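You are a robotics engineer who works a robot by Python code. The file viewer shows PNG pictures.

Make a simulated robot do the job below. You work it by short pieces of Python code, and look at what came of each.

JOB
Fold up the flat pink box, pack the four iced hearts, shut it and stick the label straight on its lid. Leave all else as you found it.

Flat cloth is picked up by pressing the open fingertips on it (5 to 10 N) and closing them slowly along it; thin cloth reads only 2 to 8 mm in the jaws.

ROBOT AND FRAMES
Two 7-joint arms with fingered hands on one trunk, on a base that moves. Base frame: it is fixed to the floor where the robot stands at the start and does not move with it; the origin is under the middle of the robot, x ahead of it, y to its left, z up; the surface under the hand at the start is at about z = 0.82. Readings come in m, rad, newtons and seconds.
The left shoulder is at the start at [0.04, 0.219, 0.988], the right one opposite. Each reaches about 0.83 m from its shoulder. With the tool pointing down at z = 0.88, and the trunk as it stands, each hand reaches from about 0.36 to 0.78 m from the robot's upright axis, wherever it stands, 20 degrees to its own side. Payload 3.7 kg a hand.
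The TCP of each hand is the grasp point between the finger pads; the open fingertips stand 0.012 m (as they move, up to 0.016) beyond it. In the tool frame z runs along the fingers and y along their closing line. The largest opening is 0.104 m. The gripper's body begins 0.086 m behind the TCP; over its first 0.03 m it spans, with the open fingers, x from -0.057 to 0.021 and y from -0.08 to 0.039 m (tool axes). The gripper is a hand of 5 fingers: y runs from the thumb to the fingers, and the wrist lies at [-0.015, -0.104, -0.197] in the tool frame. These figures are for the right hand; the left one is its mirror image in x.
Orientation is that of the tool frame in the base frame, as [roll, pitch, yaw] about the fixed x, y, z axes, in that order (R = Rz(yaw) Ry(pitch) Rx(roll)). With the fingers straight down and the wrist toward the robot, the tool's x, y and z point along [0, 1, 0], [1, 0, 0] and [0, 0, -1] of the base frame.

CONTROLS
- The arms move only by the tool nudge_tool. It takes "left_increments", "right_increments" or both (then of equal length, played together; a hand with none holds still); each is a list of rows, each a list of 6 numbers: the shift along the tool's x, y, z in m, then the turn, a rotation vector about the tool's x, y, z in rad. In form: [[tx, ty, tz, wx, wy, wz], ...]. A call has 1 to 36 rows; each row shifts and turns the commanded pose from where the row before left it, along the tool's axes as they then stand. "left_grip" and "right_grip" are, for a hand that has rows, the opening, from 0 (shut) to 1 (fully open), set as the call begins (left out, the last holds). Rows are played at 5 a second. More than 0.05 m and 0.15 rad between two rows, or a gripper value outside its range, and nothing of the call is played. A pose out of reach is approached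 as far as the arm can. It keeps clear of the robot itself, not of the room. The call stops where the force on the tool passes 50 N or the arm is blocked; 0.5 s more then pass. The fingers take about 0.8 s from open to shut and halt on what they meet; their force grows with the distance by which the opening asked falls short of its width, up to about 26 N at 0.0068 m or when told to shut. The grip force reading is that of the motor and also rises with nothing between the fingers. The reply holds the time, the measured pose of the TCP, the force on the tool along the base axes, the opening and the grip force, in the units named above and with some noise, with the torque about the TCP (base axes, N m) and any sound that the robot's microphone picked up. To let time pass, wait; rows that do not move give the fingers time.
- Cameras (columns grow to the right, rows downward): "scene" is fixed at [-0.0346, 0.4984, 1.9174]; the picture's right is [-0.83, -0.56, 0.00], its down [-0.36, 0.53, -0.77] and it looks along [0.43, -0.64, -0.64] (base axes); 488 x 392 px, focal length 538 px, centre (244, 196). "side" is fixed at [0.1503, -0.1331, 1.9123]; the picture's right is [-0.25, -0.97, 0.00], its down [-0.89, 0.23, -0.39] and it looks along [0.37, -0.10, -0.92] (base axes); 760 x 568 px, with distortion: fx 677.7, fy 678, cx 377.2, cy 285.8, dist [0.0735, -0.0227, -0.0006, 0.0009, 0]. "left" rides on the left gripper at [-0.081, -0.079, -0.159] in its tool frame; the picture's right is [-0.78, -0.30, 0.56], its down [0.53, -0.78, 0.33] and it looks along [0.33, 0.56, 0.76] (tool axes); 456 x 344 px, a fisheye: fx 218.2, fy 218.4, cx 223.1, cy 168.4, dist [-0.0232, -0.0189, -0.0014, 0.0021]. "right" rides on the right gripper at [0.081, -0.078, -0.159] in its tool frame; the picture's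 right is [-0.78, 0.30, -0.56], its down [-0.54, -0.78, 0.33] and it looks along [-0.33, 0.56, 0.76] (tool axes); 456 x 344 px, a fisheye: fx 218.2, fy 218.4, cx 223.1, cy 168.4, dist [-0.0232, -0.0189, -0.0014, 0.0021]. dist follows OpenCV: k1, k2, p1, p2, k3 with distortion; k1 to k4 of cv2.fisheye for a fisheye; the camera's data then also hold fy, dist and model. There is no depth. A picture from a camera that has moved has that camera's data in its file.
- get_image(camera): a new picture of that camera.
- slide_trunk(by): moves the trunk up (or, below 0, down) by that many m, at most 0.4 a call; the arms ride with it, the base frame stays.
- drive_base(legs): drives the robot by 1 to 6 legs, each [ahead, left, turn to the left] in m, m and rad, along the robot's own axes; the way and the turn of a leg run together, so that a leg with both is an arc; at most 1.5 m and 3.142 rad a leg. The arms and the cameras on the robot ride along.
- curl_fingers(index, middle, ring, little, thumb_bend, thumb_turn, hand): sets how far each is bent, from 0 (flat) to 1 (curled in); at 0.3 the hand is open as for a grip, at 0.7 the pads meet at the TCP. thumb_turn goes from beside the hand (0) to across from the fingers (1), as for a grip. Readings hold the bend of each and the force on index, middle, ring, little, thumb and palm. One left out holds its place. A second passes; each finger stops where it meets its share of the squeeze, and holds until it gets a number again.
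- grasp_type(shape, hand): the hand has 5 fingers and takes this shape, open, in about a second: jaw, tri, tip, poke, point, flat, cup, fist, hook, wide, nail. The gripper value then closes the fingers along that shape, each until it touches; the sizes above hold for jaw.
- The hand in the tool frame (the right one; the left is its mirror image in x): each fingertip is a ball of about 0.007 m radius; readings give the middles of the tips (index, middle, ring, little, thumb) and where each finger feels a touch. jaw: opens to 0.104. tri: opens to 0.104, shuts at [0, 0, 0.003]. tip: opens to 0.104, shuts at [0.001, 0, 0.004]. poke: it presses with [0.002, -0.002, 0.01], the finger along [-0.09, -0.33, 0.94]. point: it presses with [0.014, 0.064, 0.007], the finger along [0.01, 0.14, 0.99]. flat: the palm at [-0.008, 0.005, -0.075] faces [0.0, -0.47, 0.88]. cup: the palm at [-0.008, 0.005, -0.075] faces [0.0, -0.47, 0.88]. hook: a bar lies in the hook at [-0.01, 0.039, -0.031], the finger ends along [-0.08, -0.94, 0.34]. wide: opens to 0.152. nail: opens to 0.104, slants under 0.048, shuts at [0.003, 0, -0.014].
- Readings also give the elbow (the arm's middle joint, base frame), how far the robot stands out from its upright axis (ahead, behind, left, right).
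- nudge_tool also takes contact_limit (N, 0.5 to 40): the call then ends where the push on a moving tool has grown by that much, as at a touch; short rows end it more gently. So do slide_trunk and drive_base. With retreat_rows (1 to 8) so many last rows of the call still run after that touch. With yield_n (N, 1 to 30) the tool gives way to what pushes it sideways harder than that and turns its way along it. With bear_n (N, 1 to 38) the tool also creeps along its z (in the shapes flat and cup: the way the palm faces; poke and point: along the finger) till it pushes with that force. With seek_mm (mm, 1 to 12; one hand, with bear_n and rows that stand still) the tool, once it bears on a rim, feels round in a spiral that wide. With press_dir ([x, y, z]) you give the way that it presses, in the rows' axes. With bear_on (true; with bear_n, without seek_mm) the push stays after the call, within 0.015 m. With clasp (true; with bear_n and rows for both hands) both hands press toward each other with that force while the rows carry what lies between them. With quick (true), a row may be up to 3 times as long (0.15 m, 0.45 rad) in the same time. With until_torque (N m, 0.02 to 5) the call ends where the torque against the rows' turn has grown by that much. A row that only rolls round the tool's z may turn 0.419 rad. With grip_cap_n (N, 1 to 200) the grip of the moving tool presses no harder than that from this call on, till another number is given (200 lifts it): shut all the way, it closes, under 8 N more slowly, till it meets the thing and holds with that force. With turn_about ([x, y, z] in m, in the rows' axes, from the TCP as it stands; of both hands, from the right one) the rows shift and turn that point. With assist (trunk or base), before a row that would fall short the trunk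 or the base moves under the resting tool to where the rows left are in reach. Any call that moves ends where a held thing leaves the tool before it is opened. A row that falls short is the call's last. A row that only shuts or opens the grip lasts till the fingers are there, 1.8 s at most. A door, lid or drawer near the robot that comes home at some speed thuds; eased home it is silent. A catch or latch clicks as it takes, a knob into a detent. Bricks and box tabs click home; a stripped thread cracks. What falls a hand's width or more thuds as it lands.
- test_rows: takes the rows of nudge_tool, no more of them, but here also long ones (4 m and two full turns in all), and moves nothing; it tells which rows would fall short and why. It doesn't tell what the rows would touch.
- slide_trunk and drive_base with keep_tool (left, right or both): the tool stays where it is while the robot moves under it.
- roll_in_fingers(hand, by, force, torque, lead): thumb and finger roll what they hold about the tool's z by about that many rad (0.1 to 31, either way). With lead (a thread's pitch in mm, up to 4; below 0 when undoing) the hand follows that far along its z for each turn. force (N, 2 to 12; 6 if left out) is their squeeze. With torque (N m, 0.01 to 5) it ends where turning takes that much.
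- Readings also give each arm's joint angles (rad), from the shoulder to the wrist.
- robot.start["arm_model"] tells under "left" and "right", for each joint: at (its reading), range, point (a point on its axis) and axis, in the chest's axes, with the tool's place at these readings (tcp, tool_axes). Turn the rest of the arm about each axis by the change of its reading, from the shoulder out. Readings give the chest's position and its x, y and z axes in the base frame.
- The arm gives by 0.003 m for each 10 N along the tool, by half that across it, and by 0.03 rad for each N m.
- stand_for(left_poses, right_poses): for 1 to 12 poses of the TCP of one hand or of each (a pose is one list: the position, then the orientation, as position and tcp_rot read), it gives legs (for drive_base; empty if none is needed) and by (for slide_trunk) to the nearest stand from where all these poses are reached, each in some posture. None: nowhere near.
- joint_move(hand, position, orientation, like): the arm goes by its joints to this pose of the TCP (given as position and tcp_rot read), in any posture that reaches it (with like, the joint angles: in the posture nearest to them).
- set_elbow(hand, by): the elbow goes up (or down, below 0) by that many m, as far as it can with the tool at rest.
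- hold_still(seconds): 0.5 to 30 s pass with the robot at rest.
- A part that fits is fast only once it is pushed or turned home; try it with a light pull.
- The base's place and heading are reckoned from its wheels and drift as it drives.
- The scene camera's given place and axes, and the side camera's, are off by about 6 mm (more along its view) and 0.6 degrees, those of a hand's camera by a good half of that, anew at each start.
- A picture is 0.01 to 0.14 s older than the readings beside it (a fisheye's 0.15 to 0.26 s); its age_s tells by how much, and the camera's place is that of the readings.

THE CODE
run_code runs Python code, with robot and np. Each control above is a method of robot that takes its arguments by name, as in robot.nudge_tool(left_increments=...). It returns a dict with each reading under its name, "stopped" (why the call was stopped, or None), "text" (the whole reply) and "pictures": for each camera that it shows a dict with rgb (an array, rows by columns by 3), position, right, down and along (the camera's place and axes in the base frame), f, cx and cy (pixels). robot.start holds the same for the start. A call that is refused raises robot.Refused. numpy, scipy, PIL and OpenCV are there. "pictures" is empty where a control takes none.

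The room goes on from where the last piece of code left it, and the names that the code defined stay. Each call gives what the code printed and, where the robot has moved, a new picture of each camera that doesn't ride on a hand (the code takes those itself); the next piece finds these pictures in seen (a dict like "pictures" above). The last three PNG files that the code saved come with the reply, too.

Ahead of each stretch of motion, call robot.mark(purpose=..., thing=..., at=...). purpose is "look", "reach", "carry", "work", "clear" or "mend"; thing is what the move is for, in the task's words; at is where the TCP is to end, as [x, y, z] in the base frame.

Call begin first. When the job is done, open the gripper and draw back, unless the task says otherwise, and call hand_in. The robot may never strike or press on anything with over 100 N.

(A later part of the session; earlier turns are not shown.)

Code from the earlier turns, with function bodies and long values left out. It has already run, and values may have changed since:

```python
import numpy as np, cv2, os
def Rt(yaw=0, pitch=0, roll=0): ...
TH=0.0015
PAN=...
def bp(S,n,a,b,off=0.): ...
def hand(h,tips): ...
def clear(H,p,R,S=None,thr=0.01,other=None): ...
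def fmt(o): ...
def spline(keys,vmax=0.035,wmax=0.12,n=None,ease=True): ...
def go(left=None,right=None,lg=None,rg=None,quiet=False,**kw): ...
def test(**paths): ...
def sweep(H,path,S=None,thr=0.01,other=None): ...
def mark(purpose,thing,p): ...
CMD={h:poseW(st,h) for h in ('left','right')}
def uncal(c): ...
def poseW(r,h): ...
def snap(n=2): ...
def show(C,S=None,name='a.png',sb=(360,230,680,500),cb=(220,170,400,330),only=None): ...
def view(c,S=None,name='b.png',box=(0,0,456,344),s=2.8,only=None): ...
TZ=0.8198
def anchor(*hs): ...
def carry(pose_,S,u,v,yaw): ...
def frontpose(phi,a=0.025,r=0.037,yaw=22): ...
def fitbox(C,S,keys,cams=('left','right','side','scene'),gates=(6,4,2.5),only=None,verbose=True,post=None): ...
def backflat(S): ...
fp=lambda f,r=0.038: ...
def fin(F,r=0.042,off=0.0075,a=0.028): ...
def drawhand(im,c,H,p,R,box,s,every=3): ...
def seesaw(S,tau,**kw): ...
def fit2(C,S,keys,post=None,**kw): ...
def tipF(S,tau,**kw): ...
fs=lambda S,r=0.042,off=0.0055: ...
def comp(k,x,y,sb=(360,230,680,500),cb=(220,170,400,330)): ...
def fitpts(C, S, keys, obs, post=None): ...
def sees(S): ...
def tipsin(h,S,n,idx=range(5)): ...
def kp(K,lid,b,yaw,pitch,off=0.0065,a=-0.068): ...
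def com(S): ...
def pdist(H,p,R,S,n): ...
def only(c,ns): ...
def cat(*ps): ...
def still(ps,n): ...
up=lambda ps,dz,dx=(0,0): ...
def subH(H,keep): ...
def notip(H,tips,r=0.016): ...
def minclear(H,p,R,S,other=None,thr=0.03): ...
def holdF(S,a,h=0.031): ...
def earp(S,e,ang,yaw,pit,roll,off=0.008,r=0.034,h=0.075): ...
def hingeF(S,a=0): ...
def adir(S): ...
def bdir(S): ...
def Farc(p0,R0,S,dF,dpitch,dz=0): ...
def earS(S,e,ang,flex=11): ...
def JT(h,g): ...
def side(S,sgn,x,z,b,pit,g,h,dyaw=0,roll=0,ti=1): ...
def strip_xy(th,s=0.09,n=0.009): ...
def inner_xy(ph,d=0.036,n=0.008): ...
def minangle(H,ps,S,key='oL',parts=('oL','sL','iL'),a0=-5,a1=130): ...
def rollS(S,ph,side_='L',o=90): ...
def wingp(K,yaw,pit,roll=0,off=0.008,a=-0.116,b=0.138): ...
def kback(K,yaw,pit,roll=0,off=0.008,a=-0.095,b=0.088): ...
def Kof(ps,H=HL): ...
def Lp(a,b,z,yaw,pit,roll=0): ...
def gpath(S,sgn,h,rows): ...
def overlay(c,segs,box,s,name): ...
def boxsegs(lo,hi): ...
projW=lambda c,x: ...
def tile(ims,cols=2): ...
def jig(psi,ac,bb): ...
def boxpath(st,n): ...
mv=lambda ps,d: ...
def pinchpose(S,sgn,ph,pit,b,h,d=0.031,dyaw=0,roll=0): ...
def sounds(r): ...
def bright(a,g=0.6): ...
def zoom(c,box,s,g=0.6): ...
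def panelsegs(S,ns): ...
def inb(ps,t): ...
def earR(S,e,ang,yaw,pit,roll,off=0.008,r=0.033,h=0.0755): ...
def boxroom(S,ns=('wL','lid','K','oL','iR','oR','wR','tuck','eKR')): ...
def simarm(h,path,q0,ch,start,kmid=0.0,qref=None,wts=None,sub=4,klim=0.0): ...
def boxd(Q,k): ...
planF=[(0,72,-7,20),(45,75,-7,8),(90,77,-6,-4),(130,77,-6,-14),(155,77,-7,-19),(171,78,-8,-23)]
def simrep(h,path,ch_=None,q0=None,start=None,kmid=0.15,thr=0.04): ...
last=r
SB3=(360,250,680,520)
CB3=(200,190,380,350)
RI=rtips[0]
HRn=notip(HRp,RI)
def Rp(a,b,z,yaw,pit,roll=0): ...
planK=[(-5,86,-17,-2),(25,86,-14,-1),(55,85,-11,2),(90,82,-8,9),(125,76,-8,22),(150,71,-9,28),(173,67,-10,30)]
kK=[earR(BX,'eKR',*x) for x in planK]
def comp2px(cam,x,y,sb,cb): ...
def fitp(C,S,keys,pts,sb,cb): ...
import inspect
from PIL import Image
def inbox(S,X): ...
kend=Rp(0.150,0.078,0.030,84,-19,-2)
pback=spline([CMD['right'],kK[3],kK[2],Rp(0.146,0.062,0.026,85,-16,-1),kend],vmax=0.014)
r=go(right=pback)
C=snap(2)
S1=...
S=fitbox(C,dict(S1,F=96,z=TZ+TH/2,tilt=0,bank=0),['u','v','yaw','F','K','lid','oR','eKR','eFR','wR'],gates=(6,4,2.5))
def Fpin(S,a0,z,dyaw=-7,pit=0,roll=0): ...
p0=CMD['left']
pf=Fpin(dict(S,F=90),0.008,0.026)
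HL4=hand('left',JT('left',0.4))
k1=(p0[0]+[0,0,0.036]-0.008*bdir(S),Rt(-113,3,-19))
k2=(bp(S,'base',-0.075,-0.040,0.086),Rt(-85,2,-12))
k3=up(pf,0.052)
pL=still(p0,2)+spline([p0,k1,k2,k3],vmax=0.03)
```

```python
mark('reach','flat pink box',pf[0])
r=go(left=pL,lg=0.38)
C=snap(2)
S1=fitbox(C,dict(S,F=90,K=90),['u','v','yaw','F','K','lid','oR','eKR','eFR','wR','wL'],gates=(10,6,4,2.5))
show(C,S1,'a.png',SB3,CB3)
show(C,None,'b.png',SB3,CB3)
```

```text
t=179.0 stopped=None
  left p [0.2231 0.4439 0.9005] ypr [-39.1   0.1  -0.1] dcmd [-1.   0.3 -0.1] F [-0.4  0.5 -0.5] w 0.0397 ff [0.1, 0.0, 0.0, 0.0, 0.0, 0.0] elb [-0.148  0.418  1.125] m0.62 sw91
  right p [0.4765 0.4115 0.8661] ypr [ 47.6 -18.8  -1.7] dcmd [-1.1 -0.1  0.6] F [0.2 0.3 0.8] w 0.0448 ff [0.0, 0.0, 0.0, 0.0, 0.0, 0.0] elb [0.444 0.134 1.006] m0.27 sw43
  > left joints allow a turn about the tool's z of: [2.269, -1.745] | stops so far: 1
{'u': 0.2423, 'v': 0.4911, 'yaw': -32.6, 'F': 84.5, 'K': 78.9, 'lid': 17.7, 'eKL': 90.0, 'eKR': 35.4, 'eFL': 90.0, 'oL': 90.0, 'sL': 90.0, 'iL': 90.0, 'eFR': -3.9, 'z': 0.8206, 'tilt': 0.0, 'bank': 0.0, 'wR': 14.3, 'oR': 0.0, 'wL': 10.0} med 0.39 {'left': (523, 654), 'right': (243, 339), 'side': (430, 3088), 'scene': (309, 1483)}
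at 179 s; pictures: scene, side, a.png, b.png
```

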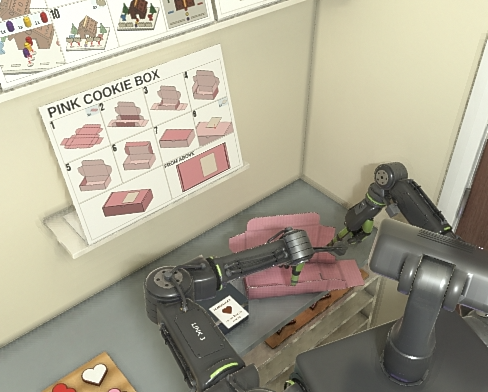

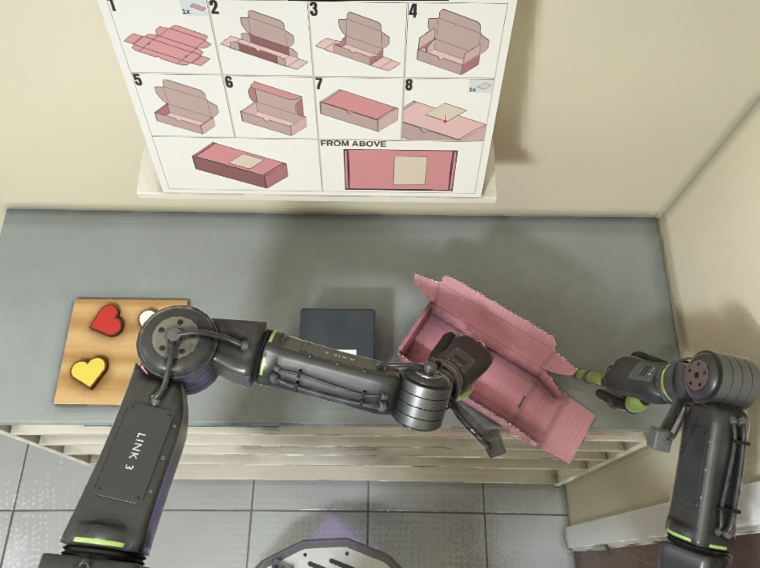

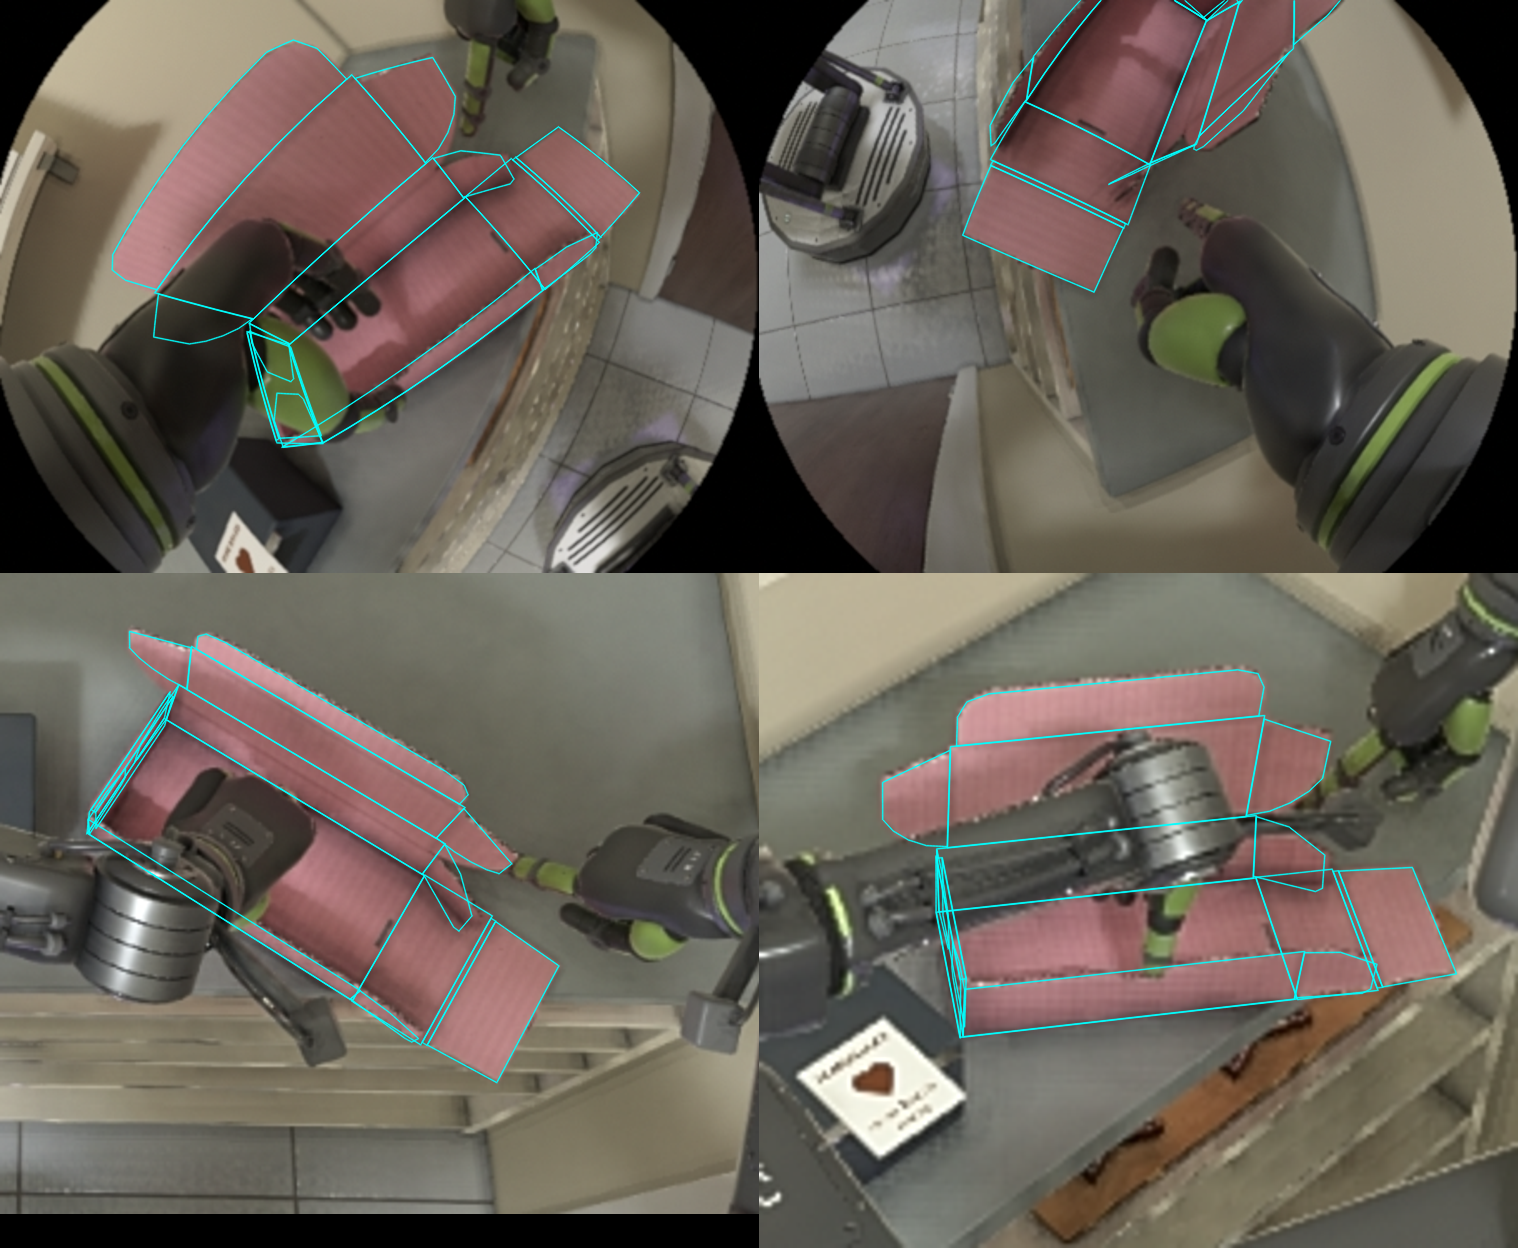

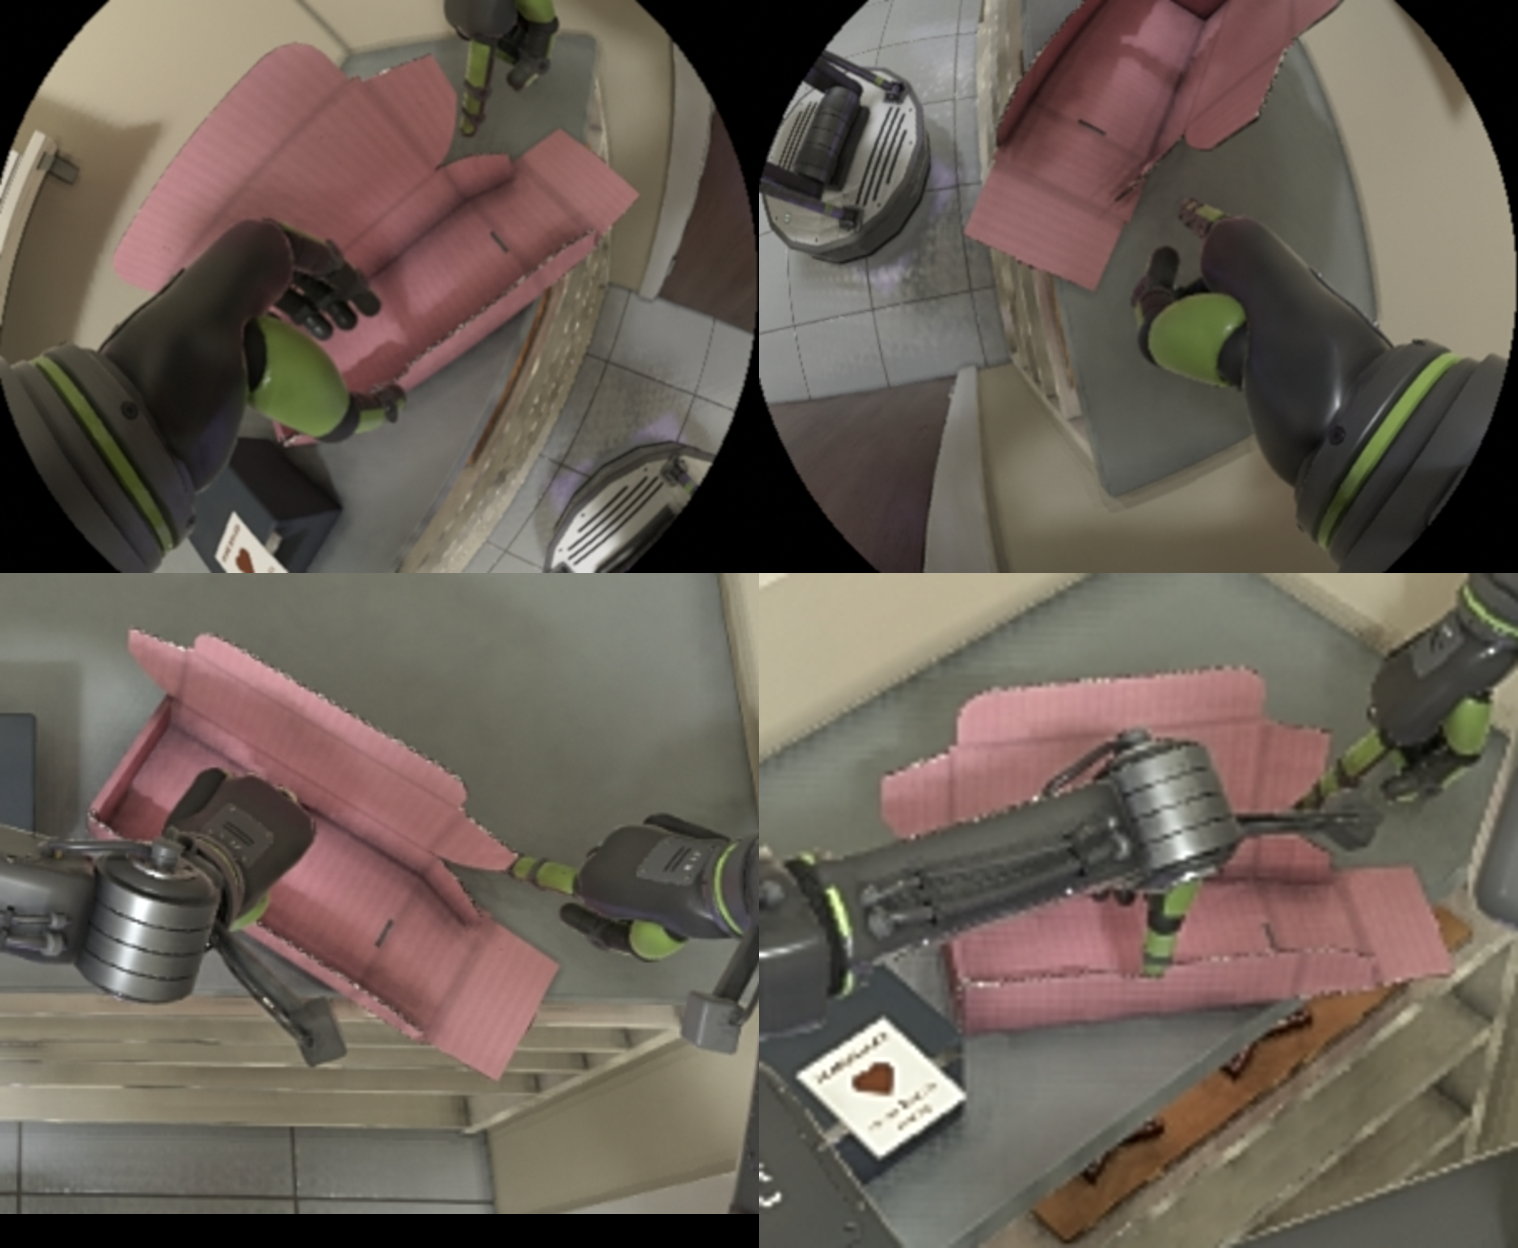

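```python
S=fitbox(C,dict(S,F=90,K=91,lid=0,wR=0,wL=0,eKR=22),['u','v','yaw','F','K','oR','eKR','eFR'],gates=(6,4,2.5))
show(C,S,'a.png',SB3,CB3)
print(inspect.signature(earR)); print(planK,planF)
```

```text
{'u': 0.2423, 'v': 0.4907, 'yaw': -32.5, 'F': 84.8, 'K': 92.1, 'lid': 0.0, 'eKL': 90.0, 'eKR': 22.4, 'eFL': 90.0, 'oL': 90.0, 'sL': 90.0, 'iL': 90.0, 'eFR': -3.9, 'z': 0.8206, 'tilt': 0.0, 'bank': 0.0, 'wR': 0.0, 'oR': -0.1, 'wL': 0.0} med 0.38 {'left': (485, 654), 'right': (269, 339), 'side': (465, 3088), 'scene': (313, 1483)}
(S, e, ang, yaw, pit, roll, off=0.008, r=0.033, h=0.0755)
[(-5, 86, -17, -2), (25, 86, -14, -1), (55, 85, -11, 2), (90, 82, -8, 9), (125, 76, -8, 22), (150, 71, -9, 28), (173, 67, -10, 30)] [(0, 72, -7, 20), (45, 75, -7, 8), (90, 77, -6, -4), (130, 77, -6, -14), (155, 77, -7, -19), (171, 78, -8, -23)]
at 179 s; pictures: a.png
```

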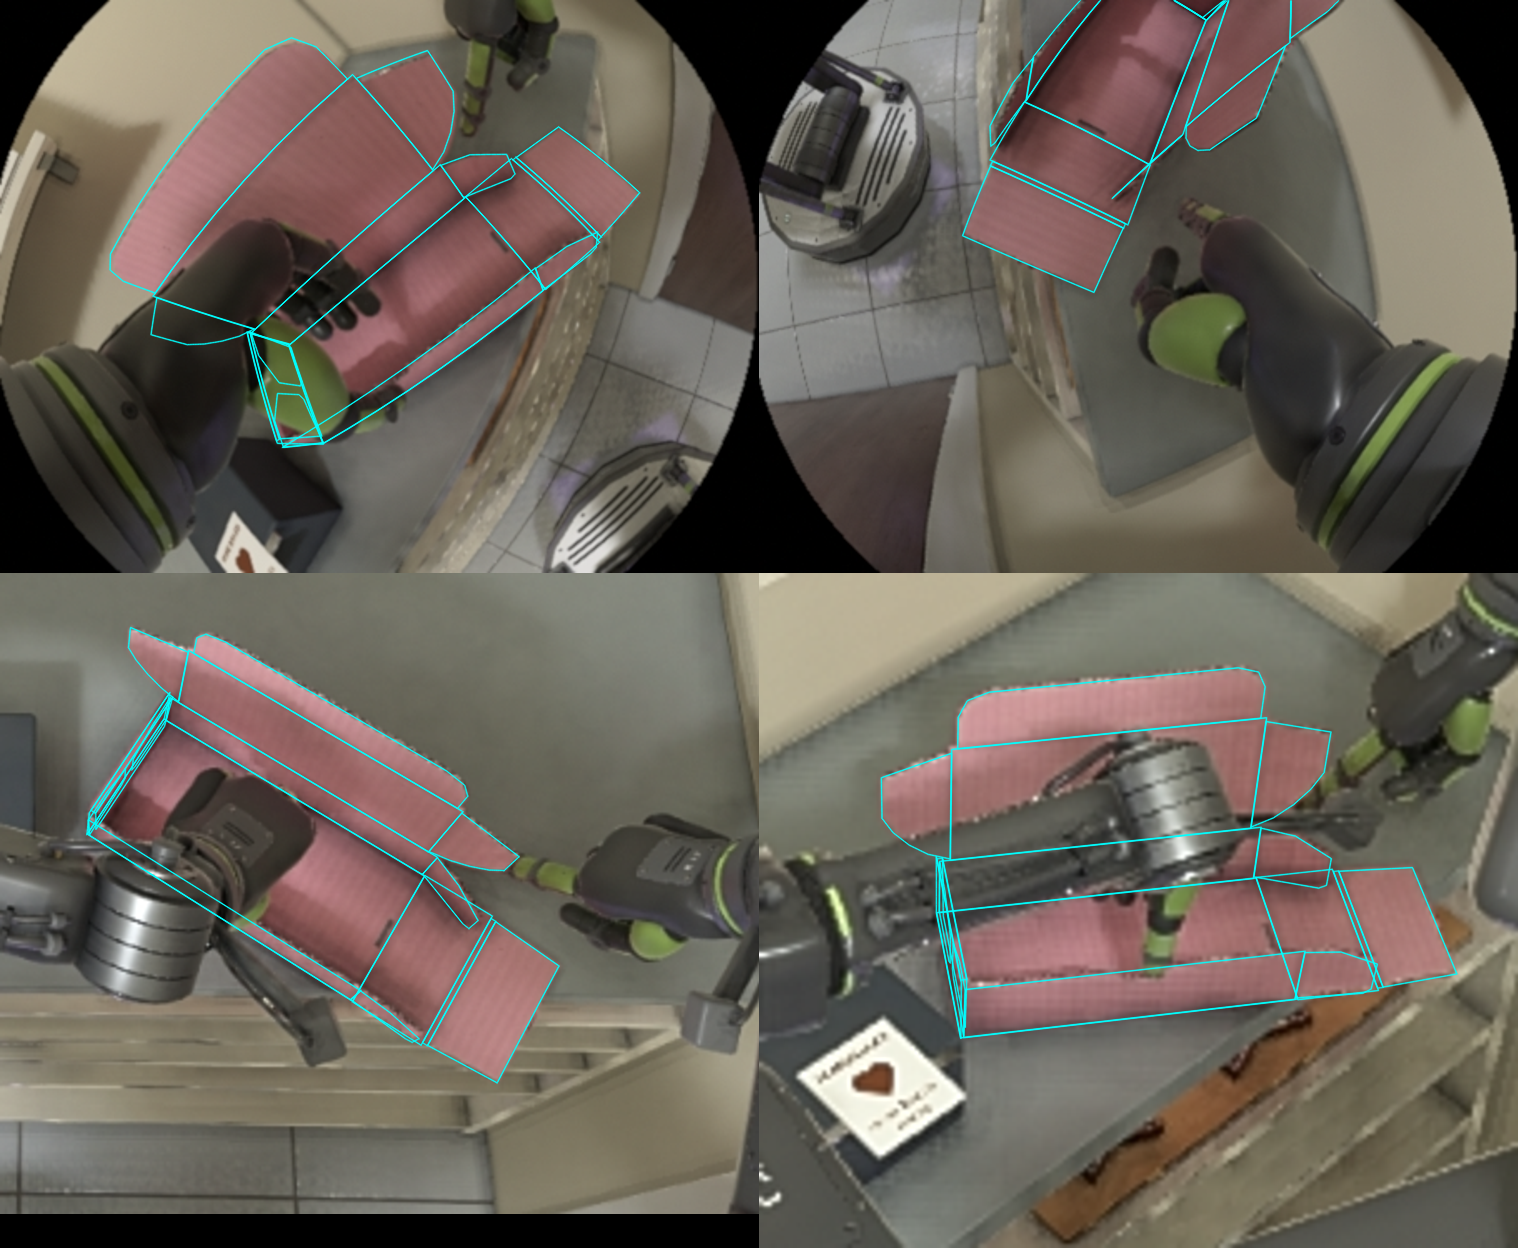

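```python
pf=Fpin(dict(S,F=89),0.005,0.026,dyaw=-8)
pL=spline([CMD['left'],pf],vmax=0.02)
mark('reach','flat pink box',pf[0])
r=go(left=pL,quiet=True)
pf2=carry(pf,S,0.241,0.482,-36)
pL=still(pf,6)+spline([pf,pf2],n=4)+still(pf2,2)
mark('work','flat pink box',pf2[0])
r=go(left=pL,lg=0,bear_n=8,bear_on=True,grip_cap_n=200)
C=snap(2)
S1=fitbox(C,dict(S,u=0.241,v=0.482,yaw=-37,F=89),['u','v','yaw','F','K','oR','eKR','eFR'],gates=(10,6,4,2.5))
show(C,S1,'a.png',SB3,CB3)
```

```text
t=180.3 stopped=None
  left p [0.2195 0.4474 0.8485] ypr [-40.4  -0.1  -0.2] dcmd [ 0.2  2.4 -0.1] F [-0.7  0.4  0.5] w 0.0397 ff [0.0, 0.0, 0.0, 0.0, 0.0, 0.0] elb [-0.153  0.416  1.092] m0.63 sw90
  > left joints allow a turn about the tool's z of: [2.094, -1.92] | stops so far: 1
t=184.2 stopped=None
  left p [0.2149 0.4414 0.8461] ypr [-44.1   0.5   0.2] dcmd [-0.3  3.6 -2.5] F [0.5 3.  7.9] w 0.0001 ff [18.5, 5.2, 2.4, 0.1, 22.4, 0.0] elb [-0.163  0.419  1.086] m0.66 sw90
  right p [0.4765 0.4114 0.8662] ypr [ 47.6 -18.8  -1.7] dcmd [-1.1 -0.2  0.7] F [-0.2  0.3 -0.1] w 0.0453 ff [0.0, 0.0, 0.0, 0.0, 0.0, 0.0] elb [0.444 0.134 1.006] m0.27 sw43
  > left_touch: [[-0.0055, 0.0011, 0.0052], [0.0092, -0.002, 0.0032], [0.0259, -0.0053, 0.0015], -, [0.0001, -0.003, 0.0025]] | left joints allow a turn about the tool's z of: [2.094, -1.92] | stops so far: 1
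{'u': 0.2407, 'v': 0.4872, 'yaw': -32.2, 'F': 75.3, 'K': 93.4, 'lid': 0.0, 'eKL': 90.0, 'eKR': 16.3, 'eFL': 90.0, 'oL': 90.0, 'sL': 90.0, 'iL': 90.0, 'eFR': -8.0, 'z': 0.8206, 'tilt': 0.0, 'bank': 0.0, 'wR': 0.0, 'oR': 1.1, 'wL': 0.0} med 0.5 {'left': (464, 724), 'right': (218, 276), 'side': (467, 3071), 'scene': (312, 1496)}
at 184 s; pictures: scene, side, a.png
```

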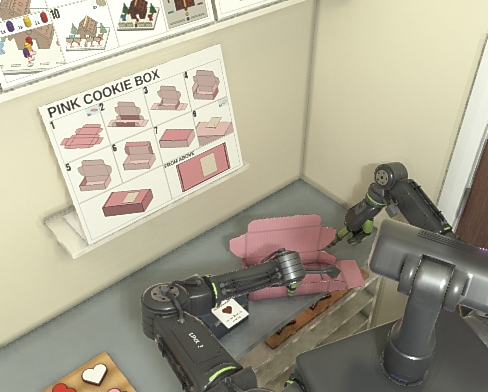

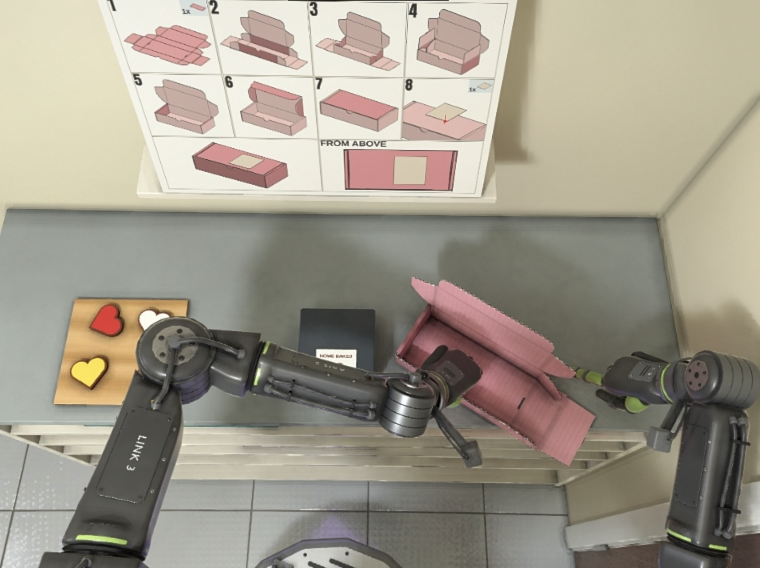

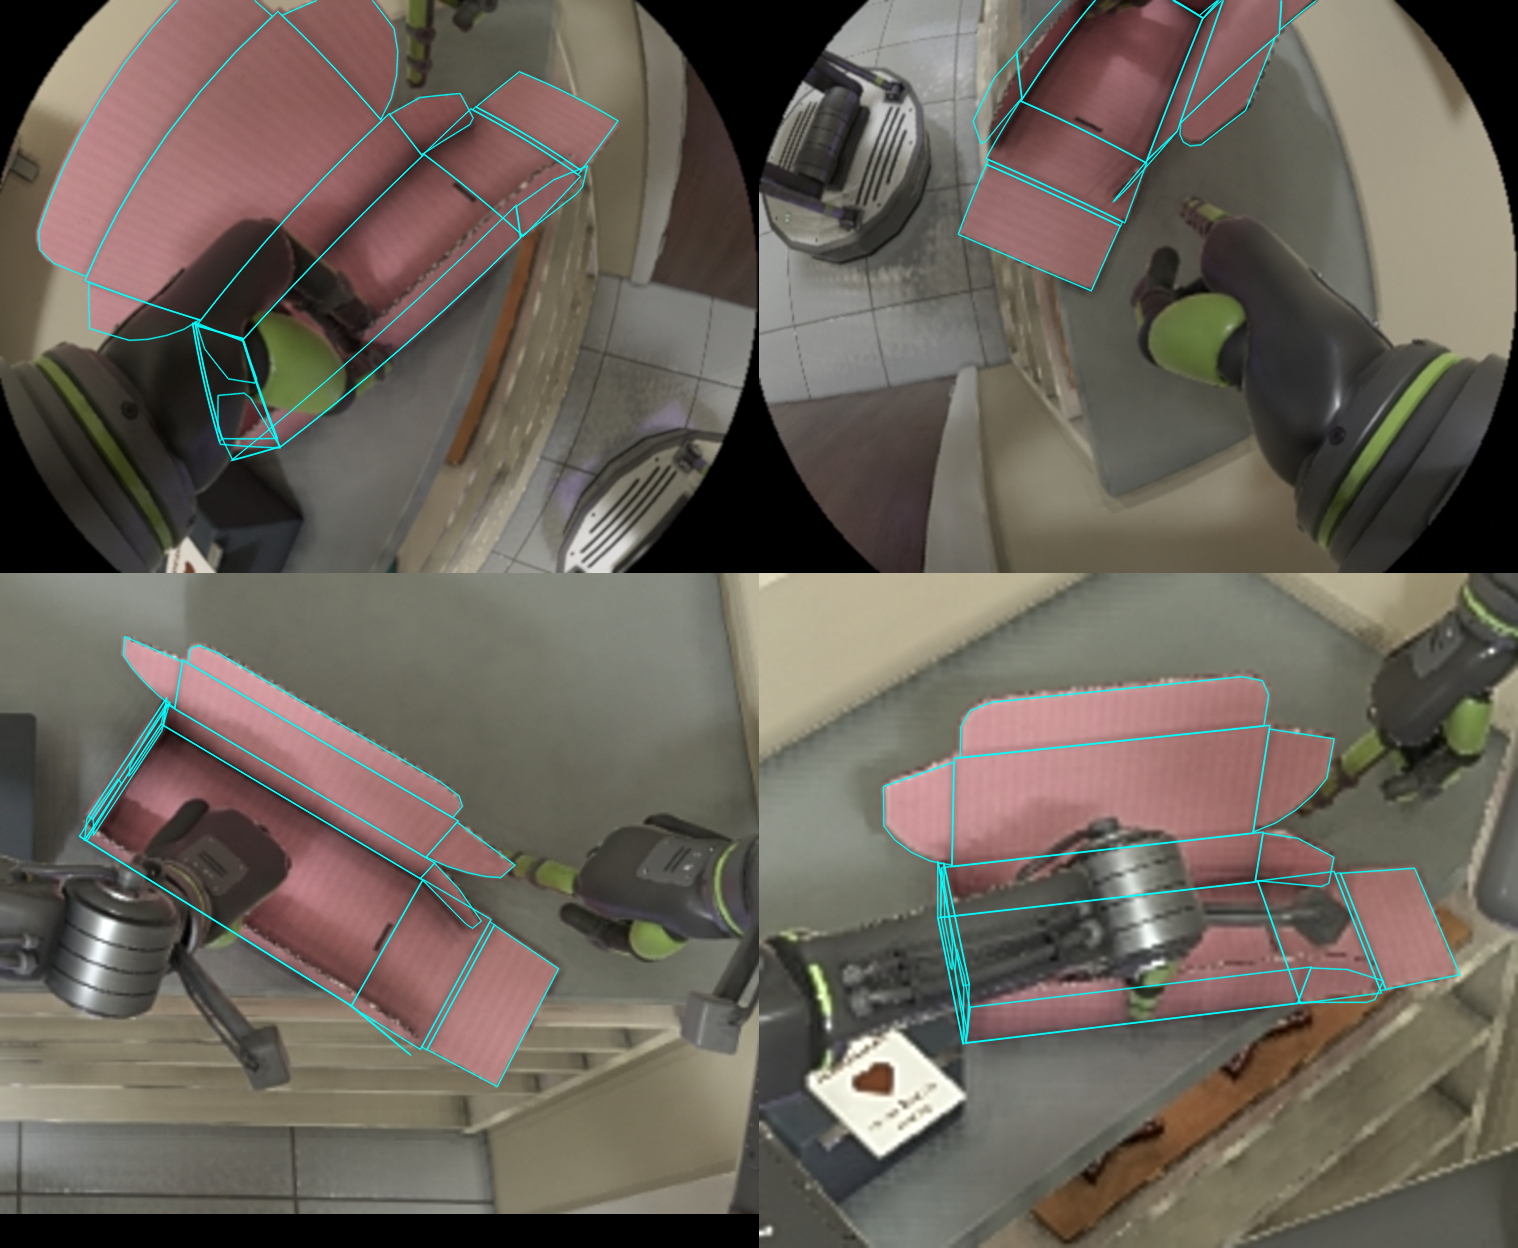

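```python
S=dict(S1,F=87,eFR=-3,eKR=20)
anchor('left')
HLs=hand('left',np.array(last['left_fingertips']))
OL=(HLs,)+tuple(poseW(last,'left'))
print('right tip in box',inbox(S,CMD['right'][0]+CMD['right'][1]@RI).round(4))
planK2=[(20,82,-15,-1),(55,82,-11,2),(90,80,-8,9),(125,76,-8,22),(150,71,-9,28),(173,67,-10,30)]
kK=[earR(S,'eKR',*k) for k in planK2]
pK=spline([CMD['right']]+kK,vmax=0.014)
print(len(pK)); o=simrep('right',pK)
for k,q in zip(planK2,kK): print(k, inbox(S,q[0]+q[1]@RI).round(4), fmt(clear(HRn,q[0],q[1],dict(S,eKR=k[0]),0.012,OL)))
planF2=planF
kF=[earR(S,'eFR',*k) for k in planF2]
for k,q in zip(planF2,kF): print(k, inbox(S,q[0]+q[1]@RI).round(4), fmt(clear(HRn,q[0],q[1],dict(S,eKR=90,eFR=k[0]),0.012,OL)))
test(right=pK)
```

```text
right tip in box [0.1552 0.0668 0.03  ]
11
right margin 0.26@0 links: wallR:22@0 frame:27@0 | end elbow [0.466 0.049 0.974] q [ 0.72  0.77 -0.8   1.93  0.62 -1.3  -0.22]
(20, 82, -15, -1) [0.1374 0.0463 0.0237] eKR/index:4
(55, 82, -11, 2) [0.1292 0.0277 0.0226] eKR/index:8
(90, 80, -8, 9) [0.1117 0.0171 0.022 ] eKR/index:10
(125, 76, -8, 22) [0.0913 0.0185 0.0221] eKR/index:12 wR/little1:8 wR/palm:7
(150, 71, -9, 28) [0.0791 0.0267 0.0226] wR/little1:9 wR/palm:9
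(173, 67, -10, 30) [0.0719 0.0381 0.0232] eKR/index:11 wR/little1:4 wR/palm:4
(0, 72, -7, 20) [ 0.1367 -0.0607  0.0235] eFR/index:8
(45, 75, -7, 8) [ 0.1327 -0.0351  0.0249] eFR/index:10
(90, 77, -6, -4) [ 0.1117 -0.0198  0.0257] eFR/index:11
(130, 77, -6, -14) [ 0.0886 -0.0224  0.0256] eFR/index:10
(155, 77, -7, -19) [ 0.0772 -0.0316  0.0251] eFR/index:8 wR/palm:11
(171, 78, -8, -23) [ 0.0724 -0.0397  0.0247] F/index:9 eFR/index:6 eFR/index1:11
test: every row is in reach
right fingertips at the last pose, as now bent (base frame): [[0.4, -0.43, 0.857], [0.305, -0.448, 0.906], [0.307, -0.458, 0.918], [0.31, -0.465, 0.927], [0.341, -0.432, 0.868]]
at 184 s; pictures: scene, side
```

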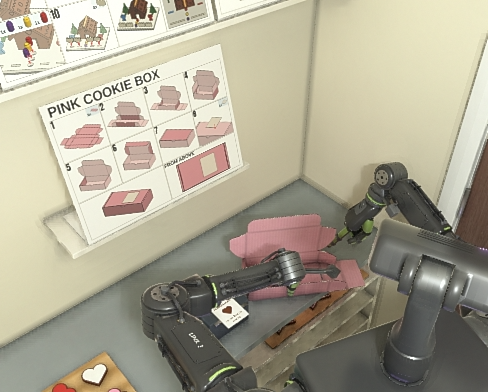

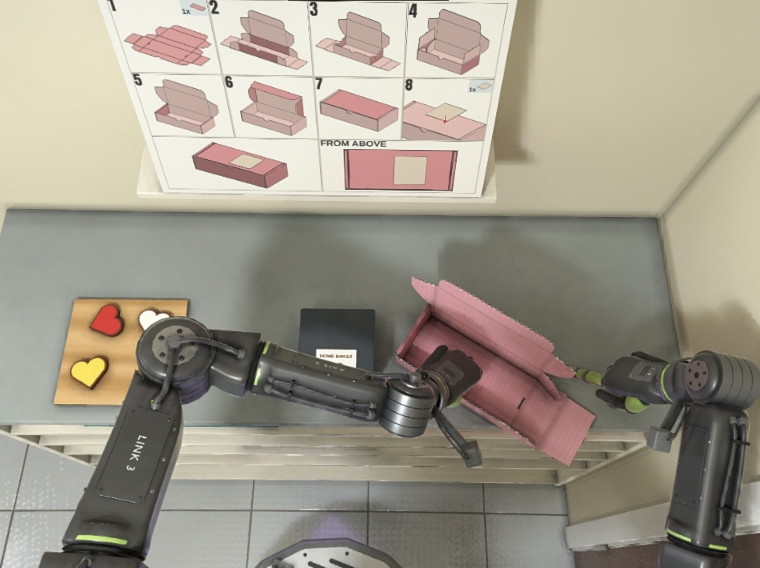

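```python
kmid_=earR(S,'eKR',110,78,-8,16)
pK=spline([CMD['right']]+kK[:3]+[kmid_],vmax=0.011)
mark('work','flat pink box',kmid_[0])
r=go(right=pK)
C=snap(2)
S1=fitbox(C,dict(S,eKR=108),['u','v','yaw','K','oR','eKR'],gates=(10,6,4,2.5))
show(C,S1,'a.png',SB3,CB3)
```

```text
t=186.6 stopped=None
  left p [0.2147 0.4408 0.8455] ypr [-44.1   0.4   0.2] dcmd [-0.1 -0.1  1.8] F [-0.1  0.7  8.4] w 0.0001 ff [18.1, 3.7, 3.7, 0.0, 24.1, 0.0] elb [-0.163  0.416  1.09 ] m0.66 sw90
  right p [0.4029 0.3945 0.8439] ypr [45.9 -7.8 16.2] dcmd [-0.  -0.4 -0.3] F [ 0.2 -0.  -0.7] w 0.0473 ff [0.5, 0.1, 0.1, 0.0, 0.0, 0.1] elb [0.444 0.043 0.94 ] m0.57 sw45
  > left_touch: [[-0.0061, 0.0014, 0.0047], [0.0104, -0.0027, 0.0032], [0.0272, -0.0053, -0.0002], -, [0.0016, -0.0032, 0.0023]] | right_touch: [[-0.0088, 0.1048, -0.0285], -, -, -, -] | right joints allow a turn about the tool's z of: [2.967, -2.793] | stops so far: 1
{'u': 0.2391, 'v': 0.4855, 'yaw': -32.3, 'F': 87.0, 'K': 91.9, 'lid': 0.0, 'eKL': 90.0, 'eKR': 122.2, 'eFL': 90.0, 'oL': 90.0, 'sL': 90.0, 'iL': 90.0, 'eFR': -3.0, 'z': 0.8206, 'tilt': 0.0, 'bank': 0.0, 'wR': 0.0, 'oR': 0.4, 'wL': 0.0} med 0.43 {'left': (525, 724), 'right': (449, 520), 'side': (451, 3066), 'scene': (311, 1468)}
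at 187 s; pictures: scene, side, a.png
```

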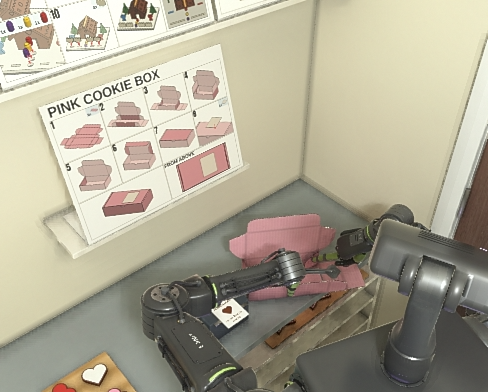

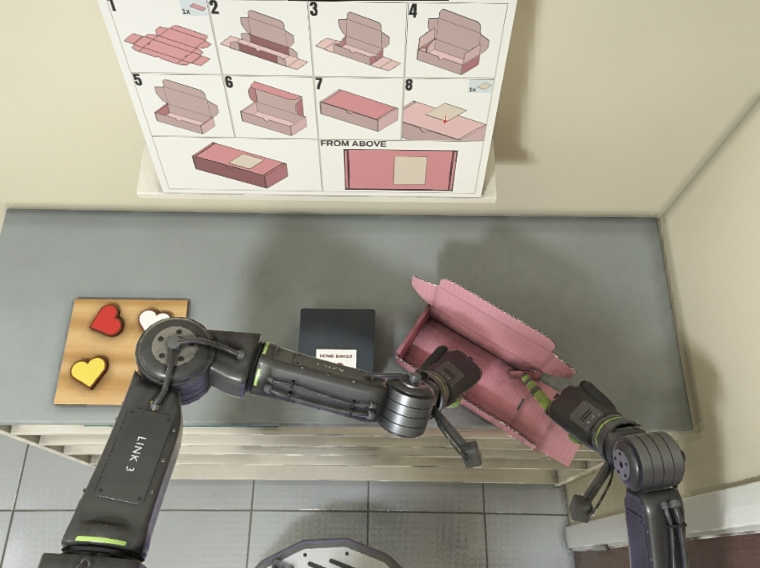

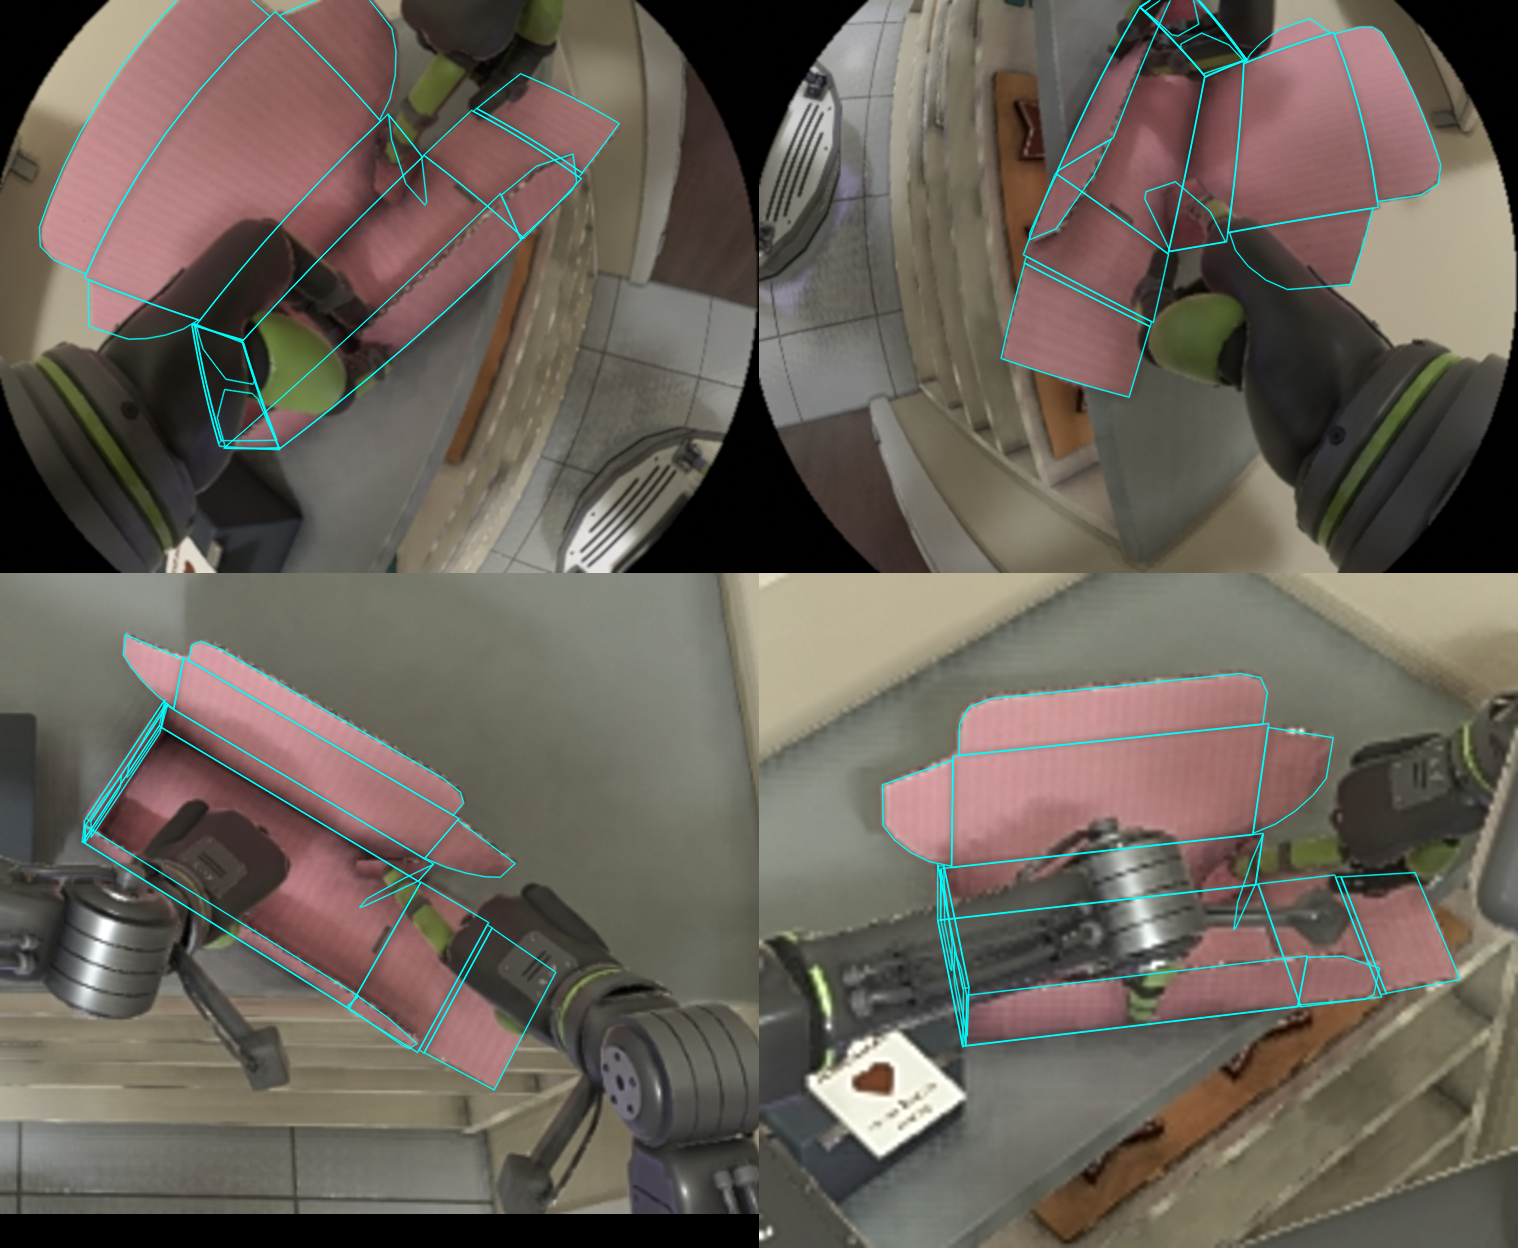

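```python
print(RI, last['right_fingertips'], last['right_bend'])
S=dict(S1,eKR=150)
p,R=poseW(last,'right'); print(inbox(S,p+R@np.array(last['right_fingertips'][0])).round(4), inbox(S,p+R@np.array([-0.0088,0.1048,-0.0285])).round(4), inbox(S,p+R@RI).round(4))
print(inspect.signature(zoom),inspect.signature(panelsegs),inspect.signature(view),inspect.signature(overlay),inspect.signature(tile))
def zz(C,cam,S,panels,X,half,scale=6):
    c=projW(C[cam],np.array(X)); x0,y0=int(c[0]-half),int(c[1]-half)
    im=Image.fromarray(C[cam]['rgb']).crop((x0,y0,x0+2*half,y0+2*half)).resize((600,600),Image.BICUBIC); im=np.array(im); k=600/(2*half)
    if S is not None:
        for n in panels:
            P_=np.array(PAN[n][3]); 
            for i in range(len(P_)):
                t=np.linspace(0,1,8)[:,None]; Q=P_[i]*(1-t)+P_[(i+1)%len(P_)]*t
                uv=np.array([projW(C[cam],bp(S,n,a,b,0)) for a,b in Q]); uv=((uv-[x0,y0])+0.5)*k
                cv2.polylines(im,[np.round(uv*16).astype(np.int32)],False,(0,255,255),1,cv2.LINE_AA,4)
    return im
def zz4(C,S,panels,X,name='a.png',halves=(50,50,40,28),both=True):
    cams=['left','right','side','scene']
    rows=[np.hstack([zz(C,c,s_,panels,X,h) for c,h in zip(cams,halves)]) for s_ in ([S,None] if both else [S])]
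    im=np.vstack(rows); Image.fromarray(im).resize((im.shape[1]*3//4,im.shape[0]*3//4),Image.LANCZOS).save(name)
zz4(C,S,['eKR','K','base'],bp(S,'base',0.09,0.035,0.025))
```

```text
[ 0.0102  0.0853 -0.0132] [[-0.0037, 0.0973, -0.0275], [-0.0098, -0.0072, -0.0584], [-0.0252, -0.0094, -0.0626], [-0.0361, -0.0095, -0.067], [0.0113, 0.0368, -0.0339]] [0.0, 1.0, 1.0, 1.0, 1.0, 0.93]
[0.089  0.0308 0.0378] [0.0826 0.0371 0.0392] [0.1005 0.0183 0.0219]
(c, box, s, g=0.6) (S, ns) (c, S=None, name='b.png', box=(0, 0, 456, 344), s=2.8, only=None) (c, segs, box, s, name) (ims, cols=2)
at 187 s; pictures: a.png
```

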